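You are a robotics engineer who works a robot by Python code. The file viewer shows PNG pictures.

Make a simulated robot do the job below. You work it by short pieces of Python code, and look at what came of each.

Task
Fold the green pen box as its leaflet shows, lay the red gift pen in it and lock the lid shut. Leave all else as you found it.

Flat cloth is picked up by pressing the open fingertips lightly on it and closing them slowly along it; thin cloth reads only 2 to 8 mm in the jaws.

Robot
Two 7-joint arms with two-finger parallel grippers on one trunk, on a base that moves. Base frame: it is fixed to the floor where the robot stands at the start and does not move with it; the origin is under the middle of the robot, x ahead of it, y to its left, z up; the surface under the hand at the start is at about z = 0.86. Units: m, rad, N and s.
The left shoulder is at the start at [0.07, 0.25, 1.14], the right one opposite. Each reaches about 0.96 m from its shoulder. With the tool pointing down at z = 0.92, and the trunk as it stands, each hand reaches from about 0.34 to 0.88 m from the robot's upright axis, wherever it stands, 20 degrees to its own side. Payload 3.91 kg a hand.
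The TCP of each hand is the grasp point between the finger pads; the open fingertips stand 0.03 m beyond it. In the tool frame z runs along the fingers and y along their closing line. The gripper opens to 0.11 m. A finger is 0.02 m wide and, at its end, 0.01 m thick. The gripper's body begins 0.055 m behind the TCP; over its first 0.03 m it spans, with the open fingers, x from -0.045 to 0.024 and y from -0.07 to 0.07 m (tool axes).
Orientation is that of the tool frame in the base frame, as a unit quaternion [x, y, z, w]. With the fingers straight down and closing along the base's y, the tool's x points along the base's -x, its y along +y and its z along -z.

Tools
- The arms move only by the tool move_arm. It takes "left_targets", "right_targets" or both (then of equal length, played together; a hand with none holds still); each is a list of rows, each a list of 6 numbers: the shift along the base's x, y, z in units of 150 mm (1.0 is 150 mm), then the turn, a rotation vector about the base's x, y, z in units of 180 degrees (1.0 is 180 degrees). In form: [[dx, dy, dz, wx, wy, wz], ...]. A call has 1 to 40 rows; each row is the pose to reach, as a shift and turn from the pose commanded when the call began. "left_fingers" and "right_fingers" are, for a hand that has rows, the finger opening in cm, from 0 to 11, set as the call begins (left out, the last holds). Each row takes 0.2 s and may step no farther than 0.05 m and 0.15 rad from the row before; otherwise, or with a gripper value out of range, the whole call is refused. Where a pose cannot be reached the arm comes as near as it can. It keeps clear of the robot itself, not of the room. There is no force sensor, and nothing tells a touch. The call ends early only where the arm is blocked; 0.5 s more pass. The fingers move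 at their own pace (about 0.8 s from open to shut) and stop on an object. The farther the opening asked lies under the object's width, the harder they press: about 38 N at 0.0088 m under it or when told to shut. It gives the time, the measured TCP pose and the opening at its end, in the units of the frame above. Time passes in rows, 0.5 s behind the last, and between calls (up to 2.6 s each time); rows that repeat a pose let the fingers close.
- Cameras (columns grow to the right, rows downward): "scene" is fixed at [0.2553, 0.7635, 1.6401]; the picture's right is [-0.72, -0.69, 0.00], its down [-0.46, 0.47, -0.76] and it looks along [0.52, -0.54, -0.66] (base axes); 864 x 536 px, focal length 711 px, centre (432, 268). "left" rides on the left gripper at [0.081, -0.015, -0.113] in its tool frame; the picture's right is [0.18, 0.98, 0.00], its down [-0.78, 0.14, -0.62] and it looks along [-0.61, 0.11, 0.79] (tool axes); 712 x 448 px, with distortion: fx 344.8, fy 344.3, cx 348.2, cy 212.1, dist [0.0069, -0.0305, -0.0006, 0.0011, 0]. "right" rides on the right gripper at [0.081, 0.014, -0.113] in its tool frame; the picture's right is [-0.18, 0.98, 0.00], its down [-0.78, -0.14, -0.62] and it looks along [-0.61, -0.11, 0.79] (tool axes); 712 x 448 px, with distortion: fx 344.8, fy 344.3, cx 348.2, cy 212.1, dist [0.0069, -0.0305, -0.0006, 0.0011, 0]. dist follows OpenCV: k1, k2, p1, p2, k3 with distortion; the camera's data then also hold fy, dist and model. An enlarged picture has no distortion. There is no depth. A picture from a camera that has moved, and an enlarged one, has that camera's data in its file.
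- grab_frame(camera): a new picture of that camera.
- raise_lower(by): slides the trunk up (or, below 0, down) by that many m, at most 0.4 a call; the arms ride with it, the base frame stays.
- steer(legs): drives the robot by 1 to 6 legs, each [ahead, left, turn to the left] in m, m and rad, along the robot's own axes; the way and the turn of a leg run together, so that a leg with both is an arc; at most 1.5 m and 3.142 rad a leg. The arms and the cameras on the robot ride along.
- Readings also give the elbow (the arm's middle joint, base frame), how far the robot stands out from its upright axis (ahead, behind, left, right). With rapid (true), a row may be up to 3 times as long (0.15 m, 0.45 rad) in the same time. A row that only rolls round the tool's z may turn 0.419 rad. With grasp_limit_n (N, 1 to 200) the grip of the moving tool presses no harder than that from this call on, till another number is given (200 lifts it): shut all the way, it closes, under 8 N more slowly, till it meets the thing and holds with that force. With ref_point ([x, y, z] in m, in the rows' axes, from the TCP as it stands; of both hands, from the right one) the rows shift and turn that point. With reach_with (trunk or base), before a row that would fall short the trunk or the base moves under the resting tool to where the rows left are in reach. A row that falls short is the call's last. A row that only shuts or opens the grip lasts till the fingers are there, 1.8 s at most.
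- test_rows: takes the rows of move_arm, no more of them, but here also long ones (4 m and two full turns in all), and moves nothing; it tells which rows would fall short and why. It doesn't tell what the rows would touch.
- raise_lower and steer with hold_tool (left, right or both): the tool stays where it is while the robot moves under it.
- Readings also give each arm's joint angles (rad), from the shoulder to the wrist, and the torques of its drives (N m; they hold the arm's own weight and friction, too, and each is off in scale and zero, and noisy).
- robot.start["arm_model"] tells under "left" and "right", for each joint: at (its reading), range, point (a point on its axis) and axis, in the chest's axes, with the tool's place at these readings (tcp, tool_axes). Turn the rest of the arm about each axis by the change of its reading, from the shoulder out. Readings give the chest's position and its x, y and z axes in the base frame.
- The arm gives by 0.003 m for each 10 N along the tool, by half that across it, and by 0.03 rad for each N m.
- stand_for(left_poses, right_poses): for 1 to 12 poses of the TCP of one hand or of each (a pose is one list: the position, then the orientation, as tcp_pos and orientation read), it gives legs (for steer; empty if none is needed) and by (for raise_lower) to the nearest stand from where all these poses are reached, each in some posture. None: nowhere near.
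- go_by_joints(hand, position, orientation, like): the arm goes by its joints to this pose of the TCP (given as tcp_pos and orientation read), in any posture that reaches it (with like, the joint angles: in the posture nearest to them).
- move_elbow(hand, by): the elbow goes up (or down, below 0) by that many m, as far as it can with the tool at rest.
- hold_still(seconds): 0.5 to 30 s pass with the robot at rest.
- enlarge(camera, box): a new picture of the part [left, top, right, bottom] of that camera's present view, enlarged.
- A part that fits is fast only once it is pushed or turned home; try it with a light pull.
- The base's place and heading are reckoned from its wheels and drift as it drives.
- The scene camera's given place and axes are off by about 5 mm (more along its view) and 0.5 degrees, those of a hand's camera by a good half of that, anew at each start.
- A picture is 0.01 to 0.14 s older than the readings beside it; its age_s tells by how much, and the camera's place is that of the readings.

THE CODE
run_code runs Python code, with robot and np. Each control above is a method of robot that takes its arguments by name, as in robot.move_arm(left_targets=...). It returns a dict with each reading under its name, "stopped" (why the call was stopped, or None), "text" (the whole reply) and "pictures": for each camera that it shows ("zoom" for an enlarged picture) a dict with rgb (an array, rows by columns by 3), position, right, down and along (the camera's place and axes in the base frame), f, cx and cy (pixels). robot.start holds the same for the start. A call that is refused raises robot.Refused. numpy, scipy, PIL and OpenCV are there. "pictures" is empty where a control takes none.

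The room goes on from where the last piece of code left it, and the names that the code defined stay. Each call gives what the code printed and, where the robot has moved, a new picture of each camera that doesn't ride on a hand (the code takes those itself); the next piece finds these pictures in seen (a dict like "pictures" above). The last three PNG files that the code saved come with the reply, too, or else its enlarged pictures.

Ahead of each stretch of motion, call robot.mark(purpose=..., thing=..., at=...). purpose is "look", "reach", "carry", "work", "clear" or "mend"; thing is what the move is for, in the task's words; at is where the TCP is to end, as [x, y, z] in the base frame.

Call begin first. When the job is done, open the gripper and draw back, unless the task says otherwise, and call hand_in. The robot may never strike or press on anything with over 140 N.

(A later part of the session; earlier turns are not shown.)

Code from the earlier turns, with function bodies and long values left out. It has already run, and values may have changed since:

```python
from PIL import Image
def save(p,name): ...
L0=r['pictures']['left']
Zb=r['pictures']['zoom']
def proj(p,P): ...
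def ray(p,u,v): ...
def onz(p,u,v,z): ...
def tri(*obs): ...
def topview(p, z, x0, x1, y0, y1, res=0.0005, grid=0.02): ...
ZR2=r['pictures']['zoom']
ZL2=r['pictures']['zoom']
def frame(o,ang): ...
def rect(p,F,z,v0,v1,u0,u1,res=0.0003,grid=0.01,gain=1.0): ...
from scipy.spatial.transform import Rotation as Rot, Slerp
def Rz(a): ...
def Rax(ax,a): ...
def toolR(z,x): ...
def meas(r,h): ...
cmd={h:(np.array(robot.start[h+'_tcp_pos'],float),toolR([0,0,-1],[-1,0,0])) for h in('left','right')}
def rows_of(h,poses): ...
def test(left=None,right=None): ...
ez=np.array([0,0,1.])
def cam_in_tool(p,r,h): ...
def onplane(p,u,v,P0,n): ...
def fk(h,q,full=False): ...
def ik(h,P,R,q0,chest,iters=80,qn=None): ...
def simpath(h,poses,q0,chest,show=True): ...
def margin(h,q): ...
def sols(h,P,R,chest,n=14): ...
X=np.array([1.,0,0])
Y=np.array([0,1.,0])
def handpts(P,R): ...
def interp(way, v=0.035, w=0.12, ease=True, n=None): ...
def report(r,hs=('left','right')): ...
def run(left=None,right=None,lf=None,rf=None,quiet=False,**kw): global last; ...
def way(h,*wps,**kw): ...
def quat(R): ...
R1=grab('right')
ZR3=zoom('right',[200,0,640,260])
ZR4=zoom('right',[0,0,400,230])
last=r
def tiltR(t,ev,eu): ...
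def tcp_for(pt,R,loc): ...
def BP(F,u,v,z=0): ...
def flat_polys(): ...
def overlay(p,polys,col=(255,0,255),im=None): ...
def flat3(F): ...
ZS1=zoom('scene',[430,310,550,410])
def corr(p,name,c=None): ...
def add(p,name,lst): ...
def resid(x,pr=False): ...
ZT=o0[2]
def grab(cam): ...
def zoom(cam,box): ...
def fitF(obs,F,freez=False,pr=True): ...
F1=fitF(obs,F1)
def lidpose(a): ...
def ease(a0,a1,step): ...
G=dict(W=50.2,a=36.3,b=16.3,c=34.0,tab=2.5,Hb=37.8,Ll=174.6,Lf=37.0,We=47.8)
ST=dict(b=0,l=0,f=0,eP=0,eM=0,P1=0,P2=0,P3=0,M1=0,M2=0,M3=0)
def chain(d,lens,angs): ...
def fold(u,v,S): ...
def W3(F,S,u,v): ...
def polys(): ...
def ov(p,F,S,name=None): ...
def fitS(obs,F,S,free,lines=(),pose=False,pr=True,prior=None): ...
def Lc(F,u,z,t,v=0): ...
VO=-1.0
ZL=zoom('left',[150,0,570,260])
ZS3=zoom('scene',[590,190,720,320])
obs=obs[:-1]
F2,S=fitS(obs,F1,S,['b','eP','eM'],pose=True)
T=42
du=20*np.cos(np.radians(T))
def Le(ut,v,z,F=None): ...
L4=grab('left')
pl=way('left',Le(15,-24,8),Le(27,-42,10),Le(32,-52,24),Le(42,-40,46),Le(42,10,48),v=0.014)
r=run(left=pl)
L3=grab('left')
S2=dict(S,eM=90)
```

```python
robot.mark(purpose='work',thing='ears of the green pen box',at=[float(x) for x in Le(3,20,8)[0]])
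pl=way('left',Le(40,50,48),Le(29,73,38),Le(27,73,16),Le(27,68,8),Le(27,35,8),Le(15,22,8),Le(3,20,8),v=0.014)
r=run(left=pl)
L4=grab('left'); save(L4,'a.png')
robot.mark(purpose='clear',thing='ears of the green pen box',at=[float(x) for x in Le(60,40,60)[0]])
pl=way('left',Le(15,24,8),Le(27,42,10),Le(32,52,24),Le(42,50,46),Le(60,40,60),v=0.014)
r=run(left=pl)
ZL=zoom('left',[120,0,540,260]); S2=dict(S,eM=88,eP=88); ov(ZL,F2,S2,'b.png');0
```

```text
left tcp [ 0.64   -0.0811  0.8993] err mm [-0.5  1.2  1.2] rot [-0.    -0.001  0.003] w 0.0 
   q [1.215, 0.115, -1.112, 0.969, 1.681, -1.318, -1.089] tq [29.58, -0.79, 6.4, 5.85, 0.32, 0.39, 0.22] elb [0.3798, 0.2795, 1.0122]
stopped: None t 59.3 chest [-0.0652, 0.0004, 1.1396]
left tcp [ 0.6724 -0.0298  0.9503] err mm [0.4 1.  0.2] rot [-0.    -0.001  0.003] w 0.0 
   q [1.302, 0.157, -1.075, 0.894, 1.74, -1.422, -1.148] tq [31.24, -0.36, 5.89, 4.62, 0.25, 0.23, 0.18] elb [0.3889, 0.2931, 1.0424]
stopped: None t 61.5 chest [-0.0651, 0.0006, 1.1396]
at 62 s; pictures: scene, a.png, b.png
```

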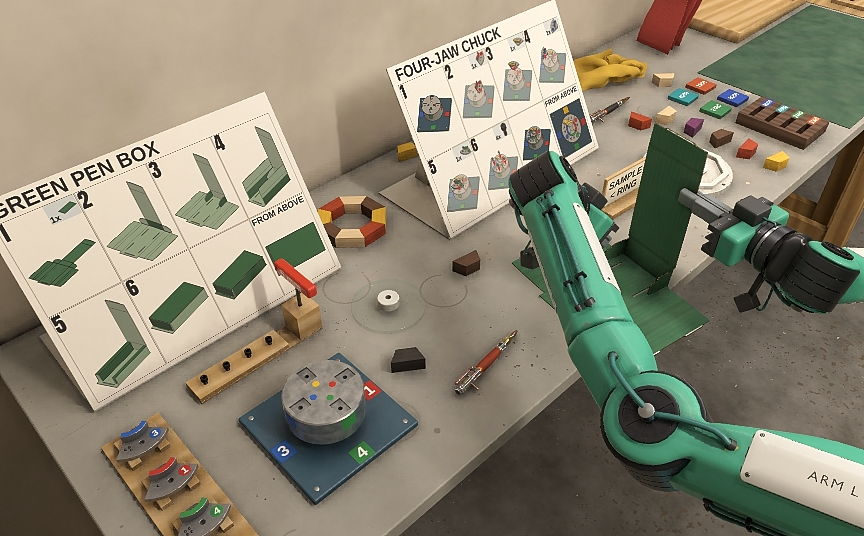

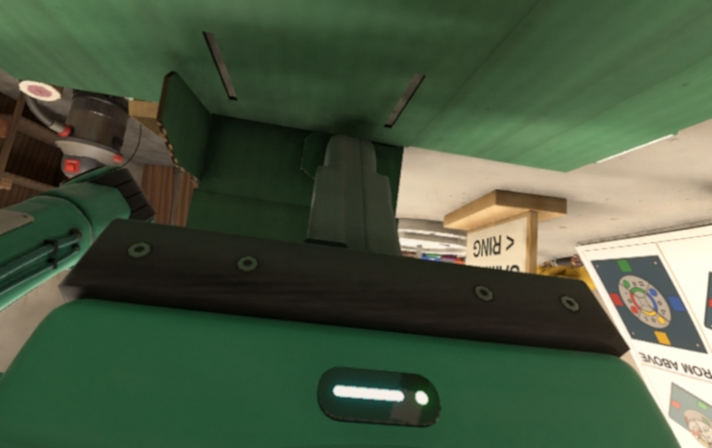

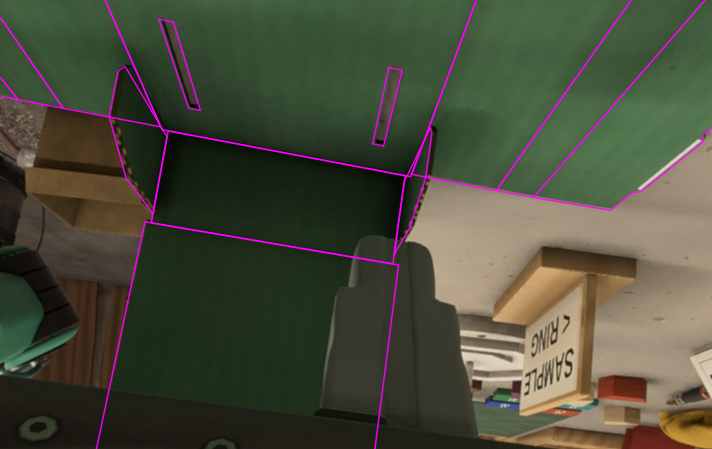

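```python
ZTAB=0.8598
cZb=corr(Zb,'scene');cZL2=corr(ZL2,'left');cZR4=corr(ZR4,'right');cZS1=corr(ZS1,'scene');cL0=corr(L0,'left');cR1=corr(R1,'right');cZR2=corr(ZR2,'right');cZR3=corr(ZR3,'right')
print('sign',[onz(cZb,*q,ZTAB) for q in[(378,89),(314,52),(493,22)]],onz(cZR2,565,338,ZTAB))
Ssc=corr(seen['scene'],'scene')
print('sign top',tri((Ssc,604,177),(cR1,328,269)))
print('pen tip',tri((cZS1,578,110),(cZL2,279,211)),'pen end',tri((cZS1,260,437),(cZL2,567,235)))
print('wedge',onz(Ssc,462,277,ZTAB),onz(Ssc,480,268,ZTAB))
E=[onz(cZL2,400,1,ZTAB),onz(cZL2,711,75,ZTAB),onz(cZR3,250,52,ZTAB),onz(cZR3,60,82,ZTAB),onz(cR1,2,80,ZTAB),onz(cZb,270,535,ZTAB),onz(cZb,338,474,ZTAB),onz(cZb,860,37,ZTAB),onz(cL0,670,124,ZTAB)]
print(np.array(E))
im=topview(Ssc,ZTAB,0.5,0.92,-0.35,0.35,res=0.0007,grid=0.05); Image.fromarray(im).save('a.png')
Image.fromarray(topview(cZL2,ZTAB,0.53,0.72,0.05,0.36,res=0.0003,grid=0.01)).save('b.png')
Image.fromarray(topview(cZR4,ZTAB,0.52,0.80,-0.36,-0.08,res=0.0004,grid=0.02)).save('c.png')
```

```text
sign [array([ 0.7304, -0.1862,  0.8598]), array([ 0.7795, -0.1906,  0.8598]), array([ 0.7169, -0.2939,  0.8598])] [ 0.7342 -0.182   0.8598]
sign top (array([ 0.7559, -0.1828,  0.9341]), [0.006430032647496886, 0.006430032647496785])
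pen tip (array([0.6799, 0.1438, 0.8609]), [0.0002244818952938972, 0.00022448189529369745]) pen end (array([0.6608, 0.2961, 0.8696]), [0.000519509123291701, 0.0005195091232915133])
wedge [0.8212 0.1119 0.8598] [0.8146 0.0749 0.8598]
[[ 0.5695  0.2226  0.8598]
 [ 0.5726  0.3609  0.8598]
 [ 0.5572 -0.1201  0.8598]
 [ 0.5533 -0.2152  0.8598]
 [ 0.543  -0.4327  0.8598]
 [ 0.5727  0.1453  0.8598]
 [ 0.5715  0.0901  0.8598]
 [ 0.5452 -0.4365  0.8598]
 [ 0.5904  0.7322  0.8598]]
at 62 s; pictures: a.png, b.png, c.png
```

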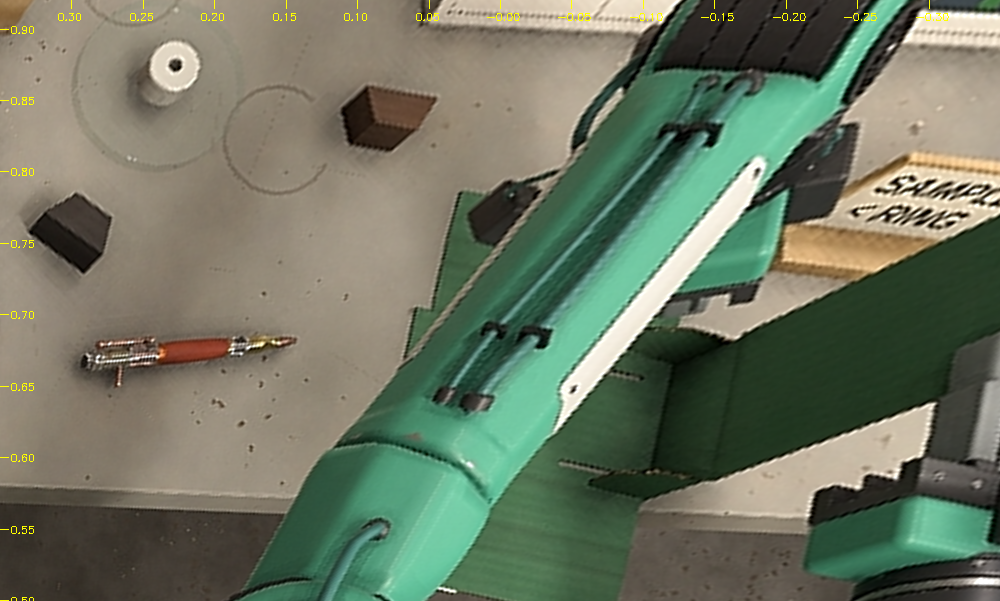

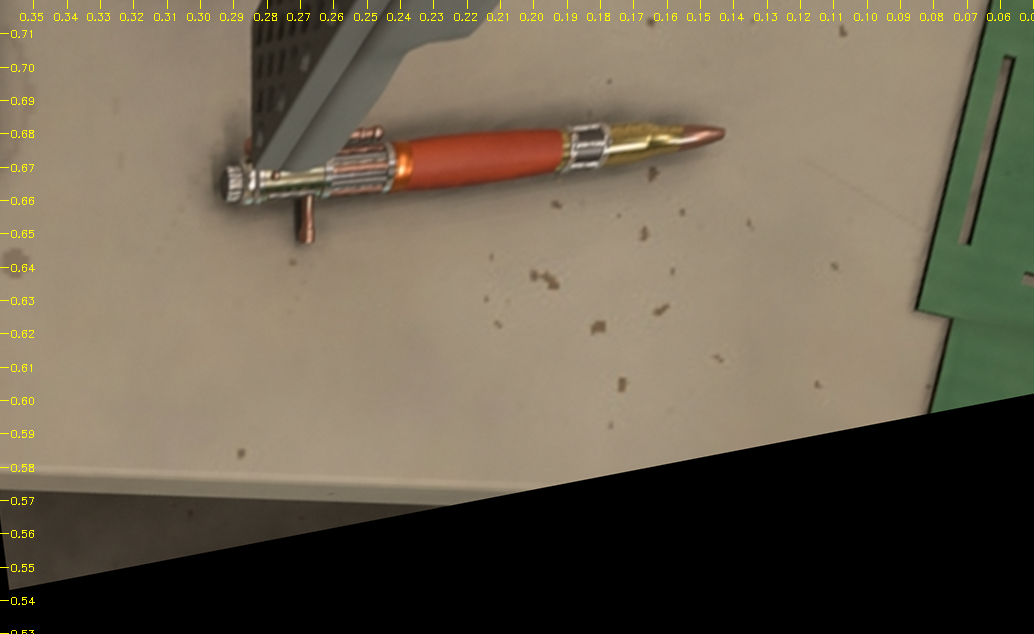

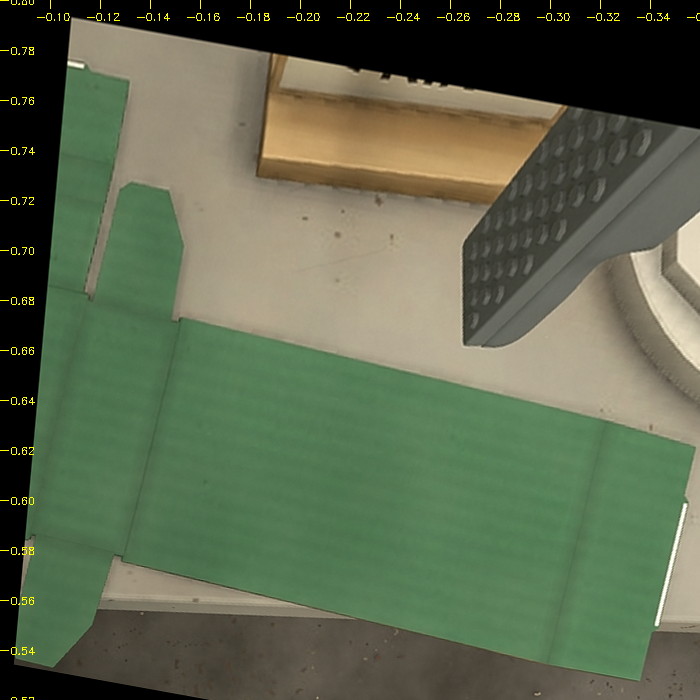

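```python
TH=1.7
def fold(u,v,S,n=0):
    # mid-surface model; n: offset along the inner normal (mm)
    sg='P' if v>0 else 'M'; s=np.sign(v)
    if u>=0:
        if abs(v)<=G['W']+0.2: return np.array([u,v,n])
        x,z,ph=chain(abs(v)-G['W'],[G['a'],G['b'],99],[S[sg+'1'],S[sg+'2'],S[sg+'3']])
        return np.array([u,s*(G['W']+x-n*np.sin(ph)),z+n*np.cos(ph)])
    x,z,ph=chain(-u,[G['Hb'],G['Ll'],99],[S['b'],S['l'],S['f']])
    if -u<G['Hb']-1 and abs(v)>G['We']:
        e=np.radians(S['e'+sg]); d=abs(v)-G['We']; m=d*np.sin(e)+n*np.cos(e)
        return np.array([-x+m*np.sin(ph),s*(G['We']+d*np.cos(e)-n*np.sin(e)),z+m*np.cos(ph)])
    return np.array([-x+n*np.sin(ph),v,z+n*np.cos(ph)])
def W3(F,S,u,v,n=TH/2): return BP(F,*fold(u,v,S,n))
G.update(a=36.2,b=16.3,c=34.1,tab=2.7)
ZM=ZT-TH/2000
F2=(np.r_[F2[0][:2],ZM],F2[1],F2[2])
c0=BP(F2,87,0); F3=frame([0.7035,-0.0265,ZM],-87.8); c1_=BP(F3,87,0); print(c0,c1_)
pR,RR=cmd['right']; tot=12.07+87.8
def turnpose(s):
    Q=Rz(tot*s); return (c0+(c1_-c0)*s+Q@(pR-c0),Q@RR)
pr=[turnpose(s) for s in ease(0,1,0.05)]
Rpinch=tiltR(15,F3[1],F3[2])
hov=(tcp_for(BP(F3,75,47.8,62),Rpinch,[0.01,0,0.0295]),Rpinch)
pl=way('left',(hov[0]+np.array([0.0,0.035,0.025]),Rz(-45)@tiltR(25,F3[1],F3[2])),hov,n=len(pr))
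print(len(pr),pr[-1][0],hov[0]); print(test(left=pl,right=pr)['text'])
```

```text
[ 0.6329 -0.0226  0.8607] [ 0.6166 -0.0232  0.8607]
25 [ 0.705  -0.0857  1.0312] [0.6324 0.0241 0.9537]
every row is in reach
at 62 s; pictures: scene
```

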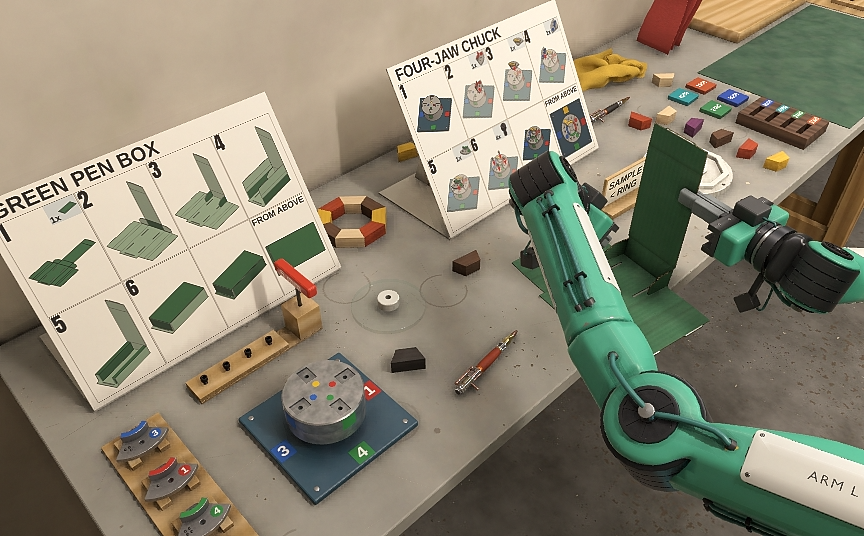

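```python
robot.mark(purpose='carry',thing='green pen box',at=[float(x) for x in pr[-1][0]])
r=run(left=pl[:14],right=pr[:14],lf=2.6)
```

```text
left tcp [0.6338 0.0581 0.9791] err mm [1.4 0.5 1.4] rot [ 0.001 -0.002  0.004] w 0.026 
   q [1.379, 0.459, -1.251, 1.515, 1.285, -1.365, 0.22] tq [27.72, 0.44, 8.74, 2.05, -0.28, 0.41, 0.14] elb [0.3629, 0.4106, 1.0745]
right tcp [ 0.647  -0.1281  1.0312] err mm [ 0.7  0.7 -0. ] rot [0.001 0.001 0.   ] w 0.001 
   q [1.239, 0.859, -1.407, 1.772, 2.534, 0.127, -1.189] tq [21.63, 1.17, 8.9, 2.69, -0.12, 0.1, 0.23] elb [0.2612, -0.5417, 1.056]
stopped: None t 65.2 chest [-0.0652, -0.0005, 1.1402]
at 65 s; pictures: scene
```

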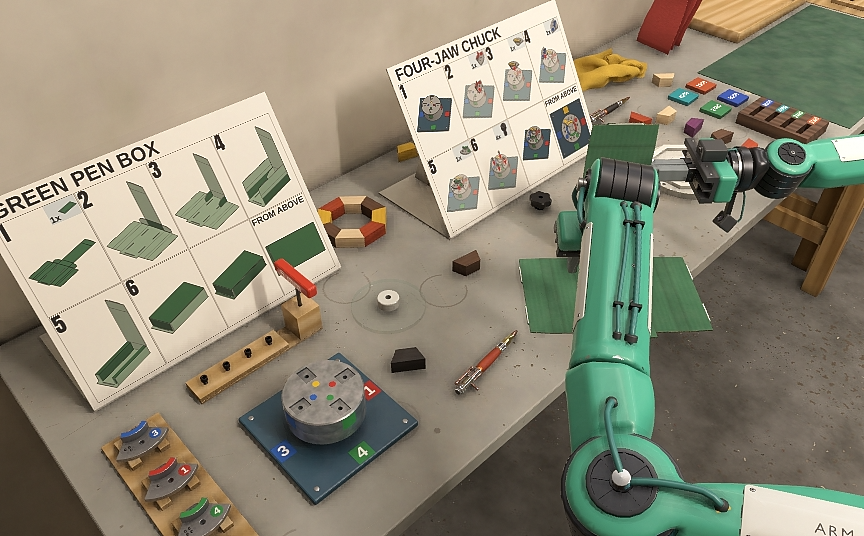

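```python
r=run(left=pl[14:],right=pr[14:])
S=dict(ST,b=86,l=4,eP=88,eM=88)
L3=grab('left'); ov(L3,F3,S,'a.png'); ZS3=zoom('scene',[490,110,760,360]); ov(ZS3,F3,S,'b.png');0
```

```text
left tcp [0.6334 0.0243 0.9547] err mm [1.  0.2 1. ] rot [ 0.004  0.003 -0.004] w 0.026 
   q [1.403, 0.269, -1.314, 1.381, 1.141, -1.607, 1.007] tq [29.15, 0.56, 8.1, 2.5, -0.5, 0.27, 0.18] elb [0.3874, 0.3384, 1.0792]
right tcp [ 0.7057 -0.0853  1.0319] err mm [0.7 0.4 0.7] rot [ 0.001  0.003 -0.002] w 0.001 
   q [1.124, 0.401, -0.867, 0.969, 2.443, -1.159, -1.412] tq [28.21, 1.05, 6.73, 7.25, 0.73, -0.09, 0.35] elb [0.3419, -0.3938, 0.9922]
stopped: None t 68.0 chest [-0.0647, -0.0008, 1.1422]
at 68 s; pictures: scene, a.png, b.png
```

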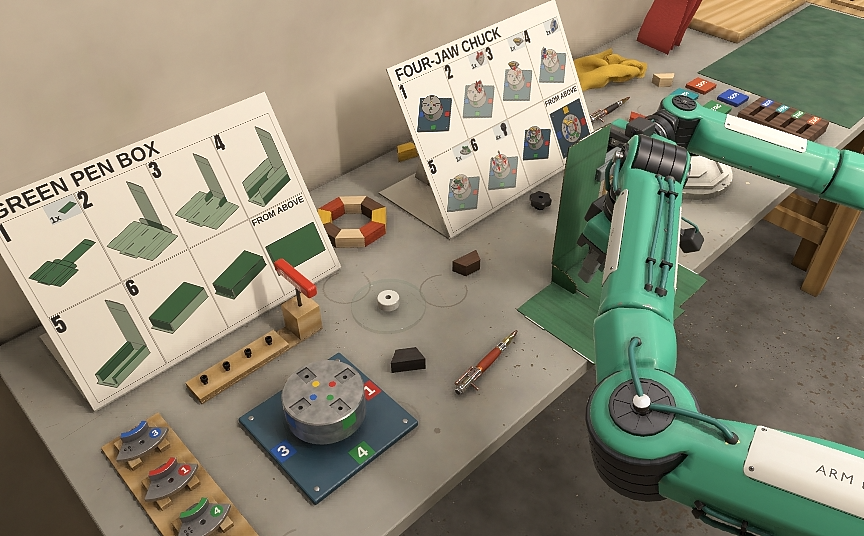

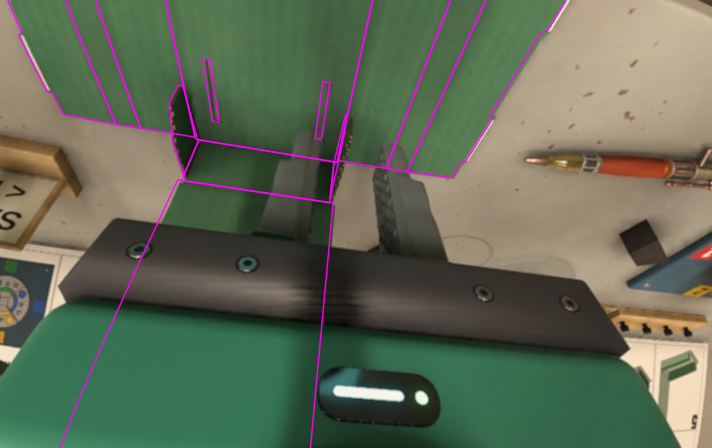

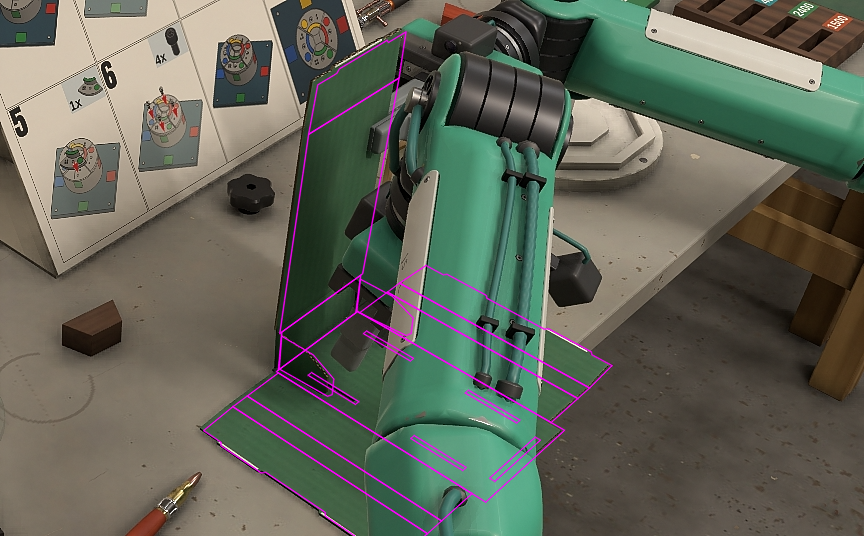

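```python
ZL=zoom('left',[10,0,370,226]); save(ZL,'a.png'); ZLb=zoom('left',[270,0,630,226]); save(ZLb,'b.png')
ZS4=zoom('scene',[505,240,625,370]); save(ZS4,'c.png')
```

```text
at 68 s; pictures: a.png, b.png, c.png
```

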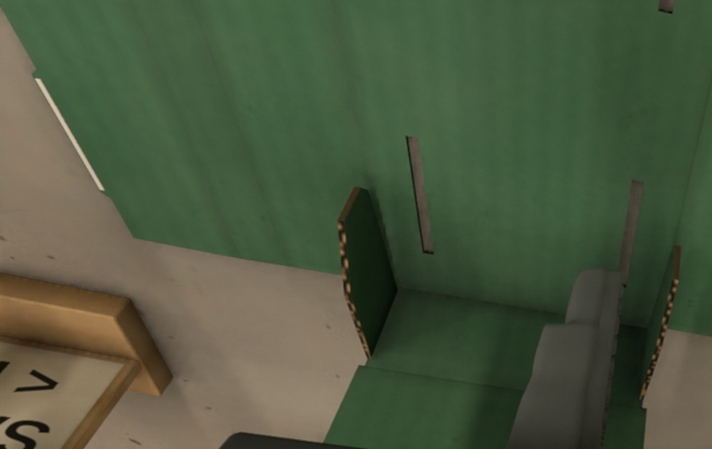

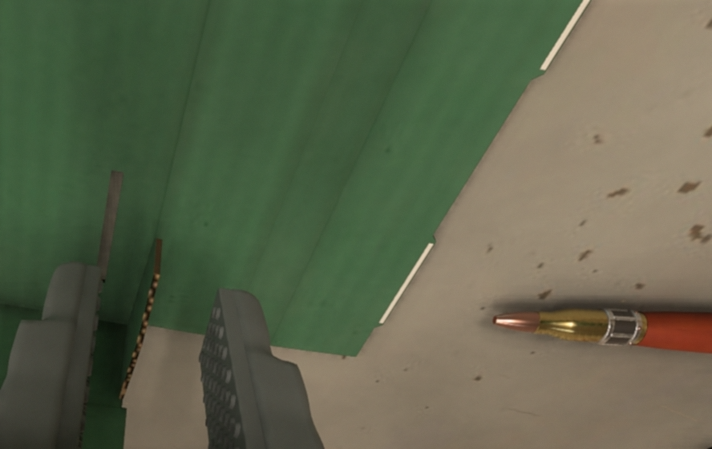

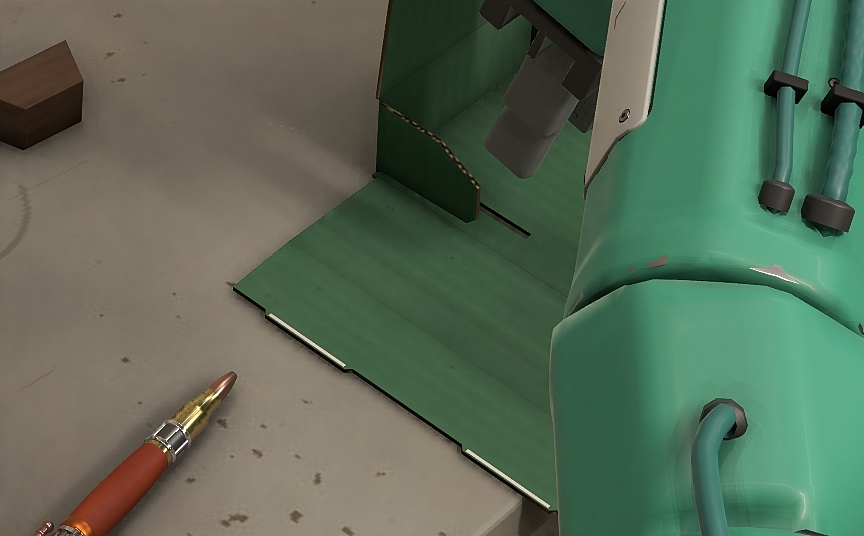

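```python
obs=[(ZL,(406,136),(62.7,-36.2)),(ZL,(417,137),(62.7,-32)),(ZL,(423,253),(19,-36.2)),(ZL,(434,254),(19,-32)),(ZL,(631,180),(62.7,32)),(ZL,(643,181),(62.7,36.2)),(ZL,(659,12),(111.5,32)),(ZL,(672,13),(111.5,36.2)),(ZL,(133,237),(3.5,-136.8)),(ZLb,(356,356),(3.5,136.8)),
(ZL,(358,188),(-6.5,-98,0)),(ZL,(341,222),(-21.5,-98,0)),(ZL,(678,247),(-6.5,98,0)),(ZL,(674,281),(-21.5,98,0)),(ZL,(360,366),(-37.8,-50.2)),(ZL,(646,409),(-37.8,50.2))]
F3,S=fitS(obs,F3,S,['b','eP','eM'],pose=True)
ear=W3(F3,S,-18,47.8+36,0); o3,ev,eu=F3; vear=(ear-o3)@ev*1000; print('ear v',vear)
Rpinch=Rz(0)@tiltR(15,ev,eu)
def Lp(u,z): return (tcp_for(BP(F3,u,vear,z+TH/2),Rpinch,[0.01,0,0.0295])-np.array([0.0005,0.0003,0]),Rpinch)
robot.mark(purpose='reach',thing='left ear of the green pen box',at=[float(x) for x in Lp(45,-3)[0]])
r=run(left=way('left',Lp(56,38),Lp(47,10),Lp(45,3),v=0.014)+[Lp(45,-1),Lp(45,-3.5)],lf=1.6)
ZL=zoom('left',[150,0,550,250]); ov(ZL,F3,S,'a.png');0
```

```text
pose [  0.7037  -0.0249 -87.3842] {'b': (np.float64(83.6), np.float64(0.4)), 'eP': (np.float64(87.0), np.float64(0.6)), 'eM': (np.float64(88.6), np.float64(0.5))} 
res [-0.1 -0.1  1.5  0.8 -0.  -0.8  0.6 -0.2 -0.6 -0.1 -0.   0.6 -1.4 -0.9 -0.   0.3  2.1 -1.2 -1.2  0.2 -0.2  0.1  0.1  0.2 -0.3  0.2  0.2  0.4 -0.5
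 -1.3  0.  -0.8]
ear v 49.65708996588663
left tcp [0.6617 0.0265 0.8941] err mm [-0.8  0.1  5. ] rot [-0.003 -0.007  0.003] w 0.0158 
   q [1.353, 0.237, -1.365, 1.25, 1.103, -1.482, 0.941] tq [23.59, 0.71, 5.13, 1.58, -0.21, -0.2, 0.21] elb [0.3849, 0.3255, 1.0584]
stopped: None t 69.7 chest [-0.0643, 0.0005, 1.1389]
at 70 s; pictures: scene, a.png
```

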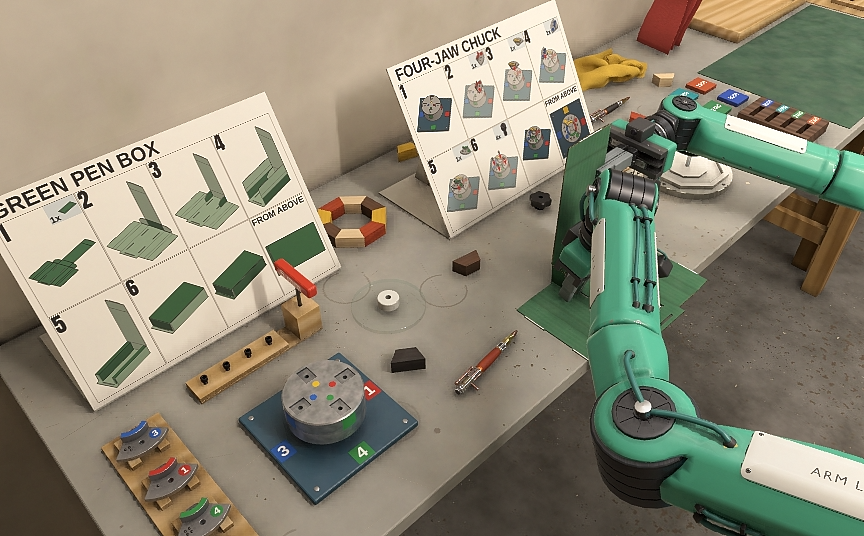

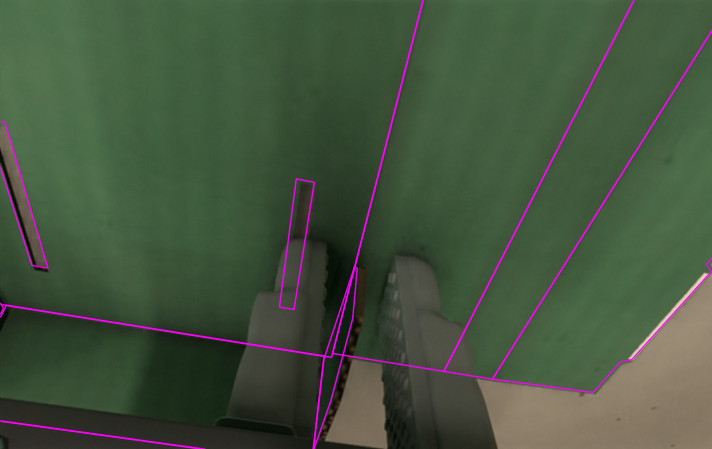

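```python
robot.mark(purpose='work',thing='back wall and left ear of the green pen box',at=[float(x) for x in cmd['left'][0]])
p,R=cmd['right']; r=run(right=[(p+0.0016*eu,R),(p+0.0032*eu,R)],quiet=True)
r=run(left=[cmd['left']],lf=0); report(r,['right'])
def wallpose(F,s,th,cam,ut=152,dg=17.0,off=(0,0,0)):
    o_,ev_,eu_=F
    x,z,ph=chain(G['a']+G['b']+dg,[G['a'],G['b'],99],th)
    d=np.cos(ph)*s*ev_+np.sin(ph)*ez
    return (BP(F,ut+29.5+off[0],s*(G['W']+x)+off[1],z+off[2]),toolR(-eu_,cam*d))
def thpath(keys,step=7.0):
    K=np.array(keys,float); L=np.r_[0,np.cumsum([max(abs((b-a).sum()),np.abs(b-a).max()*0.9) for a,b in zip(K[:-1],K[1:])])]
    return [np.array([np.interp(t,L,K[:,i]) for i in range(3)]) for t in ease(0,L[-1],step)]
KM=[(0,0,0),(97,0,0),(78,14,34),(74,25,55),(78,45,85),(86,62,108),(90,72,108)]
for th in thpath(KM,14):
    x,z,ph=chain(G['a']+G['b']+G['c']+G['tab'],[G['a'],G['b'],99],th); print(th.round(0),'tip v %.1f z %.1f'%(-(G['W']+x),z))
p,R=cmd['right']
pgM,RgM=wallpose(F3,-1,(0,0,0),1)
wp=[(p-0.06*R[:,2],R),(np.array([0.58,-0.20,1.03]),toolR(X+Y,-ez)),(np.array([0.50,-0.19,1.02]),toolR(X+0.3*Y,Y-ez*0.3)),(np.array([0.47,-0.17,0.98]),toolR(-eu,ez+0.3*Y)),(pgM+0.055*eu+0.04*ez,toolR(-eu,ez-1.5*Y)),(pgM+0.045*eu,RgM),(pgM,RgM)]
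print(test(right=wp+[wallpose(F3,-1,th,1) for th in thpath(KM,14)]+[wallpose(F3,-1,(90,90,90),1)])['text'])
```

```text
left tcp [0.6617 0.0256 0.8939] err mm [-0.8 -0.8  4.8] rot [-0.001 -0.003 -0.007] w 0.0012 
   q [1.354, 0.236, -1.367, 1.248, 1.105, -1.484, 0.93] tq [23.8, 1.52, 5.05, 1.53, -0.43, -0.29, 0.33] elb [0.3849, 0.3255, 1.0584]
stopped: None t 70.9 chest [-0.0644, 0.0005, 1.1388]
right tcp [ 0.7025 -0.0856  1.0304] err mm [ 0.7 -0.1 -0.8] rot [-0.001 -0.001 -0.004] w 0.001 
   q [1.124, 0.407, -0.867, 0.984, 2.44, -1.152, -1.401] tq [30.87, 0.98, 8.25, 6.33, 1.21, 0.0, 0.25] elb [0.3419, -0.3934, 0.9912]
stopped: None t 70.9 chest [-0.0644, 0.0005, 1.1388]
[2. 0. 0.] tip v -139.5 z 2.5
[6. 0. 0.] tip v -138.9 z 9.9
[14.  0.  0.] tip v -136.7 z 22.2
[26.  0.  0.] tip v -130.8 z 38.5
[39.  0.  0.] tip v -119.4 z 56.4
[53.  0.  0.] tip v -103.9 z 71.3
[67.  0.  0.] tip v -85.4 z 82.1
[81.  0.  0.] tip v -64.8 z 88.1
[94.  0.  0.] tip v -43.4 z 89.0
[90.  5. 12.] tip v -37.6 z 87.5
[81. 11. 28.] tip v -36.0 z 83.7
[77. 17. 40.] tip v -31.6 z 77.9
[75. 23. 51.] tip v -26.3 z 70.6
[75. 28. 59.] tip v -21.3 z 62.3
[76. 33. 67.] tip v -17.3 z 53.3
[77. 38. 75.] tip v -15.4 z 44.0
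[78. 43. 82.] tip v -15.8 z 34.9
[80. 48. 89.] tip v -17.4 z 26.3
[82. 53. 96.] tip v -20.6 z 18.9
[ 84.  58. 102.] tip v -25.2 z 12.8
[ 86.  62. 108.] tip v -29.8 z 9.1
[ 88.  67. 108.] tip v -32.4 z 6.3
[ 90.  71. 108.] tip v -34.1 z 4.9
[ 90.  72. 108.] tip v -34.7 z 4.4
right hand would fall short: row 16, 17, 18, 19, 20, 21, 22, 23, 24, 25 (row 16: the arm would meet the robot's body; short by 0.003 m and 1.152 rad; another posture of the arm reaches the last pose; with reach_with the robot looks for a place from which the rows are in reach)
at 71 s; pictures: scene
```

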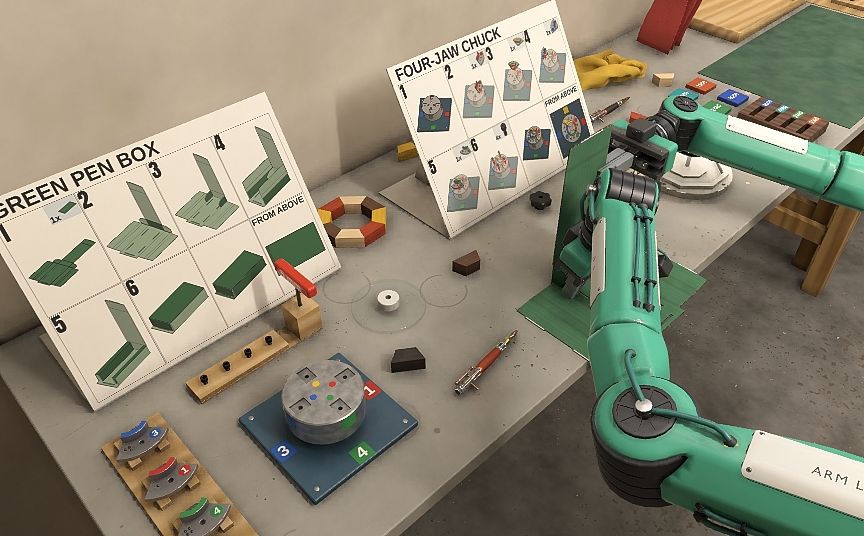

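```python
seqM=wp+[wallpose(F3,-1,th,1) for th in thpath(KM,14)]+[wallpose(F3,-1,(90,90,90),1)]
pL,RL=cmd['left']
for nm,d in (('L far',[0,0.25,0.1]),('L up3',[0,0,0.03]),('L left3',[0,0.03,0]),('L back3',[0.03,0,0])):
    print(nm,test(left=[(pL+np.array(d),RL)]*len(seqM),right=seqM)['text'])
for k in (15,16,17,18): print(k,test(right=seqM[:k])['text'])
```

```text
L far right hand would fall short: row 16, 17, 18, 19, 20, 21, 22, 23, 24 (row 16: the arm would meet the robot's body; short by 0.003 m and 1.082 rad; another posture of the arm reaches the last pose; with reach_with the robot looks for a place from which the rows are in reach)
L up3 right hand would fall short: row 16, 17, 18, 19, 20, 21, 22, 23, 24, 25 (row 16: the arm would meet the robot's body; short by 0.003 m and 1.152 rad; another posture of the arm reaches the last pose; with reach_with the robot looks for a place from which the rows are in reach)
L left3 right hand would fall short: row 16, 17, 18, 19, 20, 21, 22, 23, 24, 25 (row 16: the arm would meet the robot's body; short by 0.003 m and 1.152 rad; another posture of the arm reaches the last pose; with reach_with the robot looks for a place from which the rows are in reach)
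L back3 right hand would fall short: row 16, 17, 18, 19, 20, 21, 22, 23, 24, 25 (row 16: the arm would meet the robot's body; short by 0.003 m and 1.152 rad; another posture of the arm reaches the last pose; with reach_with the robot looks for a place from which the rows are in reach)
15 every row is in reach
16 right hand would fall short: row 16 (row 16: the arm would meet the robot's body; short by 0.003 m and 1.152 rad; another posture of the arm reaches the last pose; with reach_with the robot looks for a place from which the rows are in reach)
17 right hand would fall short: row 16, 17 (row 16: the arm would meet the robot's body; short by 0.003 m and 1.152 rad; another posture of the arm reaches the last pose; with reach_with the robot looks for a place from which the rows are in reach)
18 right hand would fall short: row 16, 17, 18 (row 16: the arm would meet the robot's body; short by 0.003 m and 1.152 rad; another posture of the arm reaches the last pose; with reach_with the robot looks for a place from which the rows are in reach)
at 71 s; pictures: scene
```

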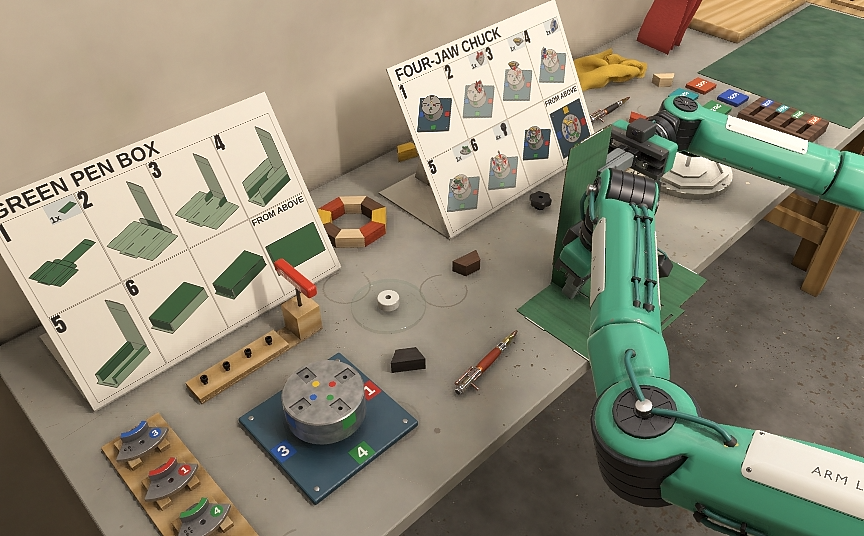

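```python
robot.mark(purpose='clear',thing='lid of the green pen box',at=[float(x) for x in wp[0][0]])
p,R=cmd['right']
r=run(right=[(p,R)],rf=2.4,quiet=True)
pr=way('right',*wp[:-1],w=0.135)
print(len(pr))
robot.mark(purpose='reach',thing='right side wall of the green pen box',at=[float(x) for x in pgM])
r=run(right=pr); report(r,['left'])
S.update(b=89,l=0,eP=88)
R3=grab('right'); ov(R3,F3,S,'a.png'); ZL=zoom('left',[0,0,400,250]); ov(ZL,F3,S,'b.png')
print(test(right=[(pgM,RgM)]+[wallpose(F3,-1,th,1) for th in thpath(KM,10)]+[wallpose(F3,-1,(90,90,90),1)])['text'])
```

```text
53
right tcp [ 0.472  -0.1334  0.8619] err mm [0.  0.7 1.2] rot [-0.005  0.003  0.003] w 0.0239 
   q [-0.117, 0.127, -0.461, 2.119, 2.196, 0.653, 2.47] tq [5.48, -1.65, 0.5, 9.43, -0.44, -0.82, 0.26] elb [-0.03, -0.2935, 0.7414]
stopped: None t 82.9 chest [-0.0675, -0.0001, 1.1405]
left tcp [0.6614 0.026  0.8938] err mm [-1.1 -0.4  4.7] rot [-0.004 -0.005 -0.003] w 0.0007 
   q [1.349, 0.234, -1.367, 1.239, 1.103, -1.477, 0.93] tq [24.25, 1.36, 4.62, 1.6, -0.33, -0.53, 0.21] elb [0.383, 0.3218, 1.0567]
stopped: None t 82.9 chest [-0.0675, -0.0001, 1.1405]
right hand would fall short: row 23, 24, 25, 26, 27, 28, 29, 30, 31, 32, 33, 34, 35, 36 (row 23: the arm would meet the robot's body; short by 0.001 m and 2.304 rad; another posture of the arm reaches the last pose; with reach_with the robot looks for a place from which the rows are in reach)
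at 83 s; pictures: scene, a.png, b.png
```

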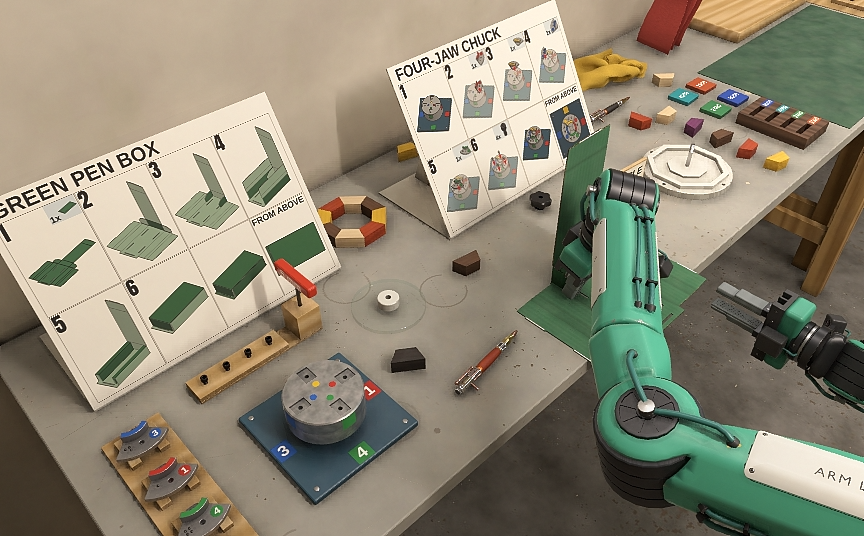

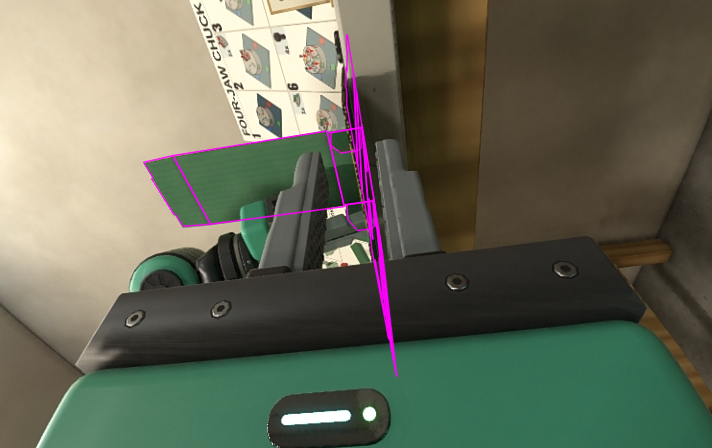

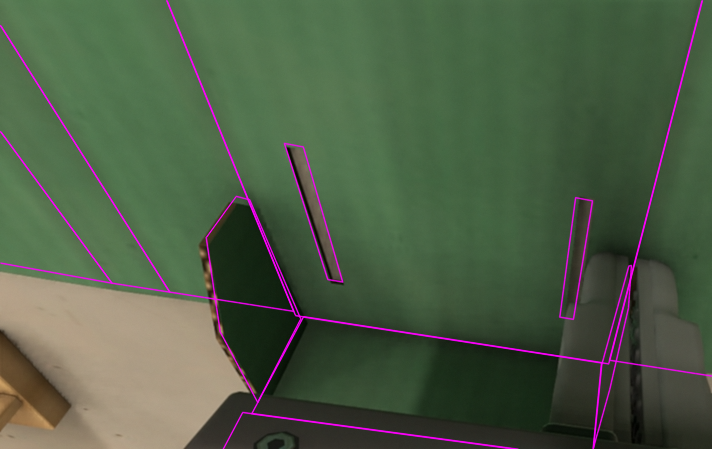

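```python
def swivel(h,P,R,q,chest,dz_target):
    q=np.array(q,float); out=[]
    for i in range(200):
        p,Rt,pts,axs=fk(h,q,True)
        J=np.r_[np.cross(axs,p-pts).T,0.3*axs.T]; e=np.r_[P-chest-p,0.3*Rot.from_matrix(R@Rt.T).as_rotvec()]
        n=np.linalg.svd(J)[2][-1]
        Je=np.cross(axs[:3],pts[3]-pts[:3]).T; g=Je@n[:3]
        if i==0: sgn=np.sign(g[2]*dz_target); nprev=n*sgn
        else: sgn=np.sign(n@nprev); nprev=n*sgn
        out.append((q.copy(),pts[3]+chest))
        if abs(out[-1][1][2]-out[0][1][2])>abs(dz_target): break
        q=q+np.linalg.pinv(J)@e+0.05*nprev
    return out
chest=np.array(last['chest position'])
for q,el in swivel('right',*cmd['right'],last['right_joint angles'],chest,0.3)[::4]: print(q.round(2),el.round(3))
ZR=zoom('right',[270,80,450,260]); ov(ZR,F3,S,'a.png'); save(ZR,'b.png')
ZS4=zoom('scene',[640,240,780,350]); ov(ZS4,F3,S,'c.png');0
```

```text
[-0.12  0.13 -0.46  2.12  2.2   0.65  2.47] [-0.029 -0.293  0.744]
[-0.06  0.22 -0.54  2.1   2.16  0.74  2.59] [-0.008 -0.327  0.748]
[ 0.    0.31 -0.63  2.1   2.16  0.84  2.68] [ 0.016 -0.362  0.756]
[ 0.08  0.4  -0.73  2.1   2.16  0.94  2.77] [ 0.043 -0.393  0.769]
[ 0.16  0.47 -0.83  2.1   2.18  1.04  2.85] [ 0.07  -0.42   0.785]
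[ 0.25  0.54 -0.95  2.1   2.2   1.13  2.92] [ 0.098 -0.442  0.804]
[ 0.35  0.59 -1.07  2.1   2.22  1.21  2.99] [ 0.126 -0.46   0.824]
[ 0.46  0.63 -1.19  2.1   2.25  1.3   3.06] [ 0.153 -0.473  0.846]
[ 0.57  0.66 -1.32  2.1   2.29  1.37  3.12] [ 0.179 -0.481  0.868]
[ 0.68  0.68 -1.45  2.1   2.32  1.44  3.19] [ 0.204 -0.487  0.891]
[ 0.79  0.68 -1.58  2.1   2.36  1.51  3.25] [ 0.228 -0.488  0.915]
[ 0.91  0.68 -1.7   2.1   2.41  1.57  3.32] [ 0.252 -0.486  0.94 ]
[ 1.02  0.66 -1.83  2.1   2.46  1.64  3.39] [ 0.274 -0.481  0.965]
[ 1.12  0.63 -1.96  2.1   2.51  1.69  3.47] [ 0.296 -0.472  0.991]
[ 1.22  0.59 -2.07  2.1   2.57  1.75  3.55] [ 0.316 -0.46   1.017]
[ 1.32  0.54 -2.19  2.1   2.64  1.8   3.64] [ 0.335 -0.443  1.044]
at 83 s; pictures: a.png, b.png, c.png
```

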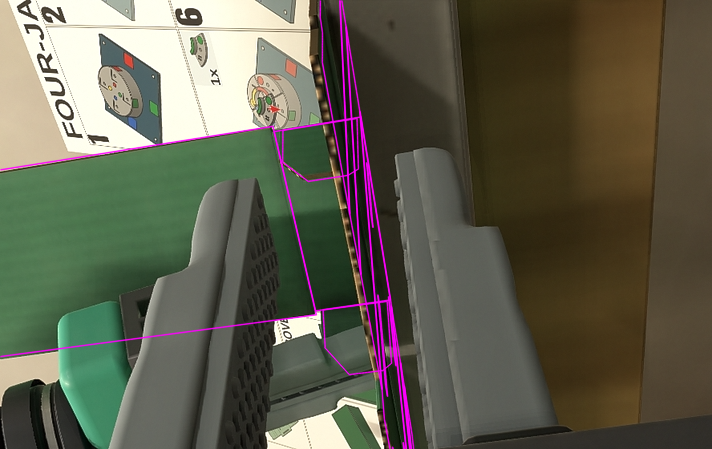

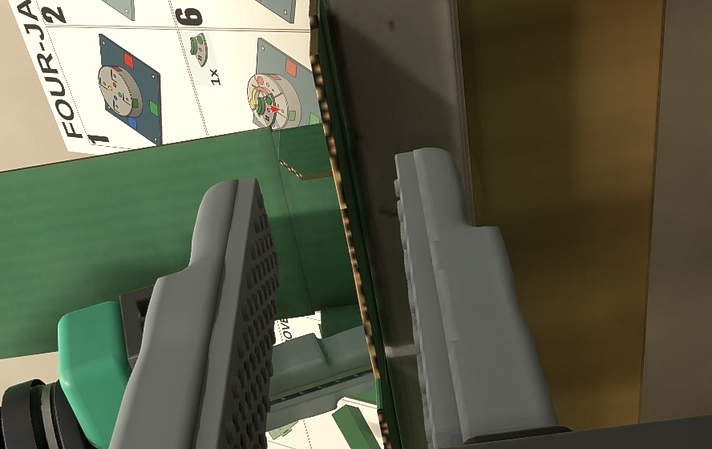

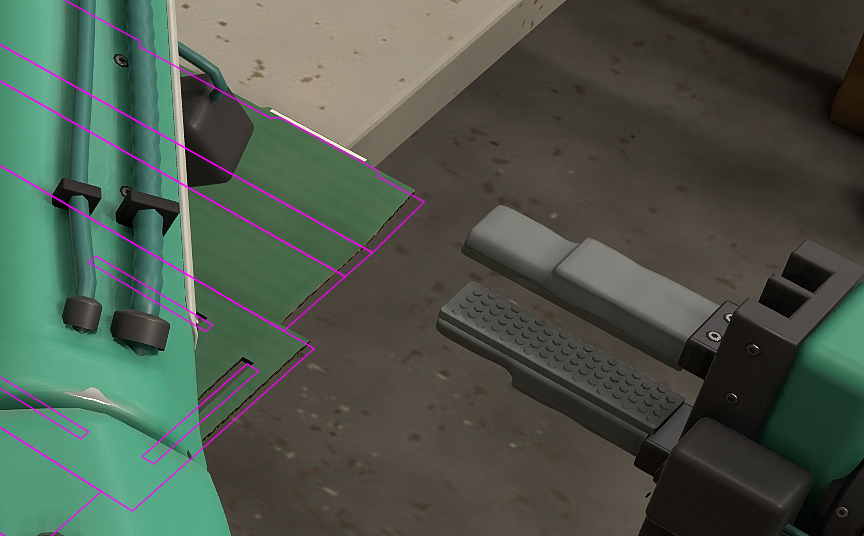

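```python
save(ZS4,'a.png'); ZS5=zoom('scene',[505,260,625,370]); ov(ZS5,F3,S,'b.png'); ZR2_=zoom('right',[290,10,410,130]); save(ZR2_,'c.png')
```

```text
at 83 s; pictures: a.png, b.png, c.png
```

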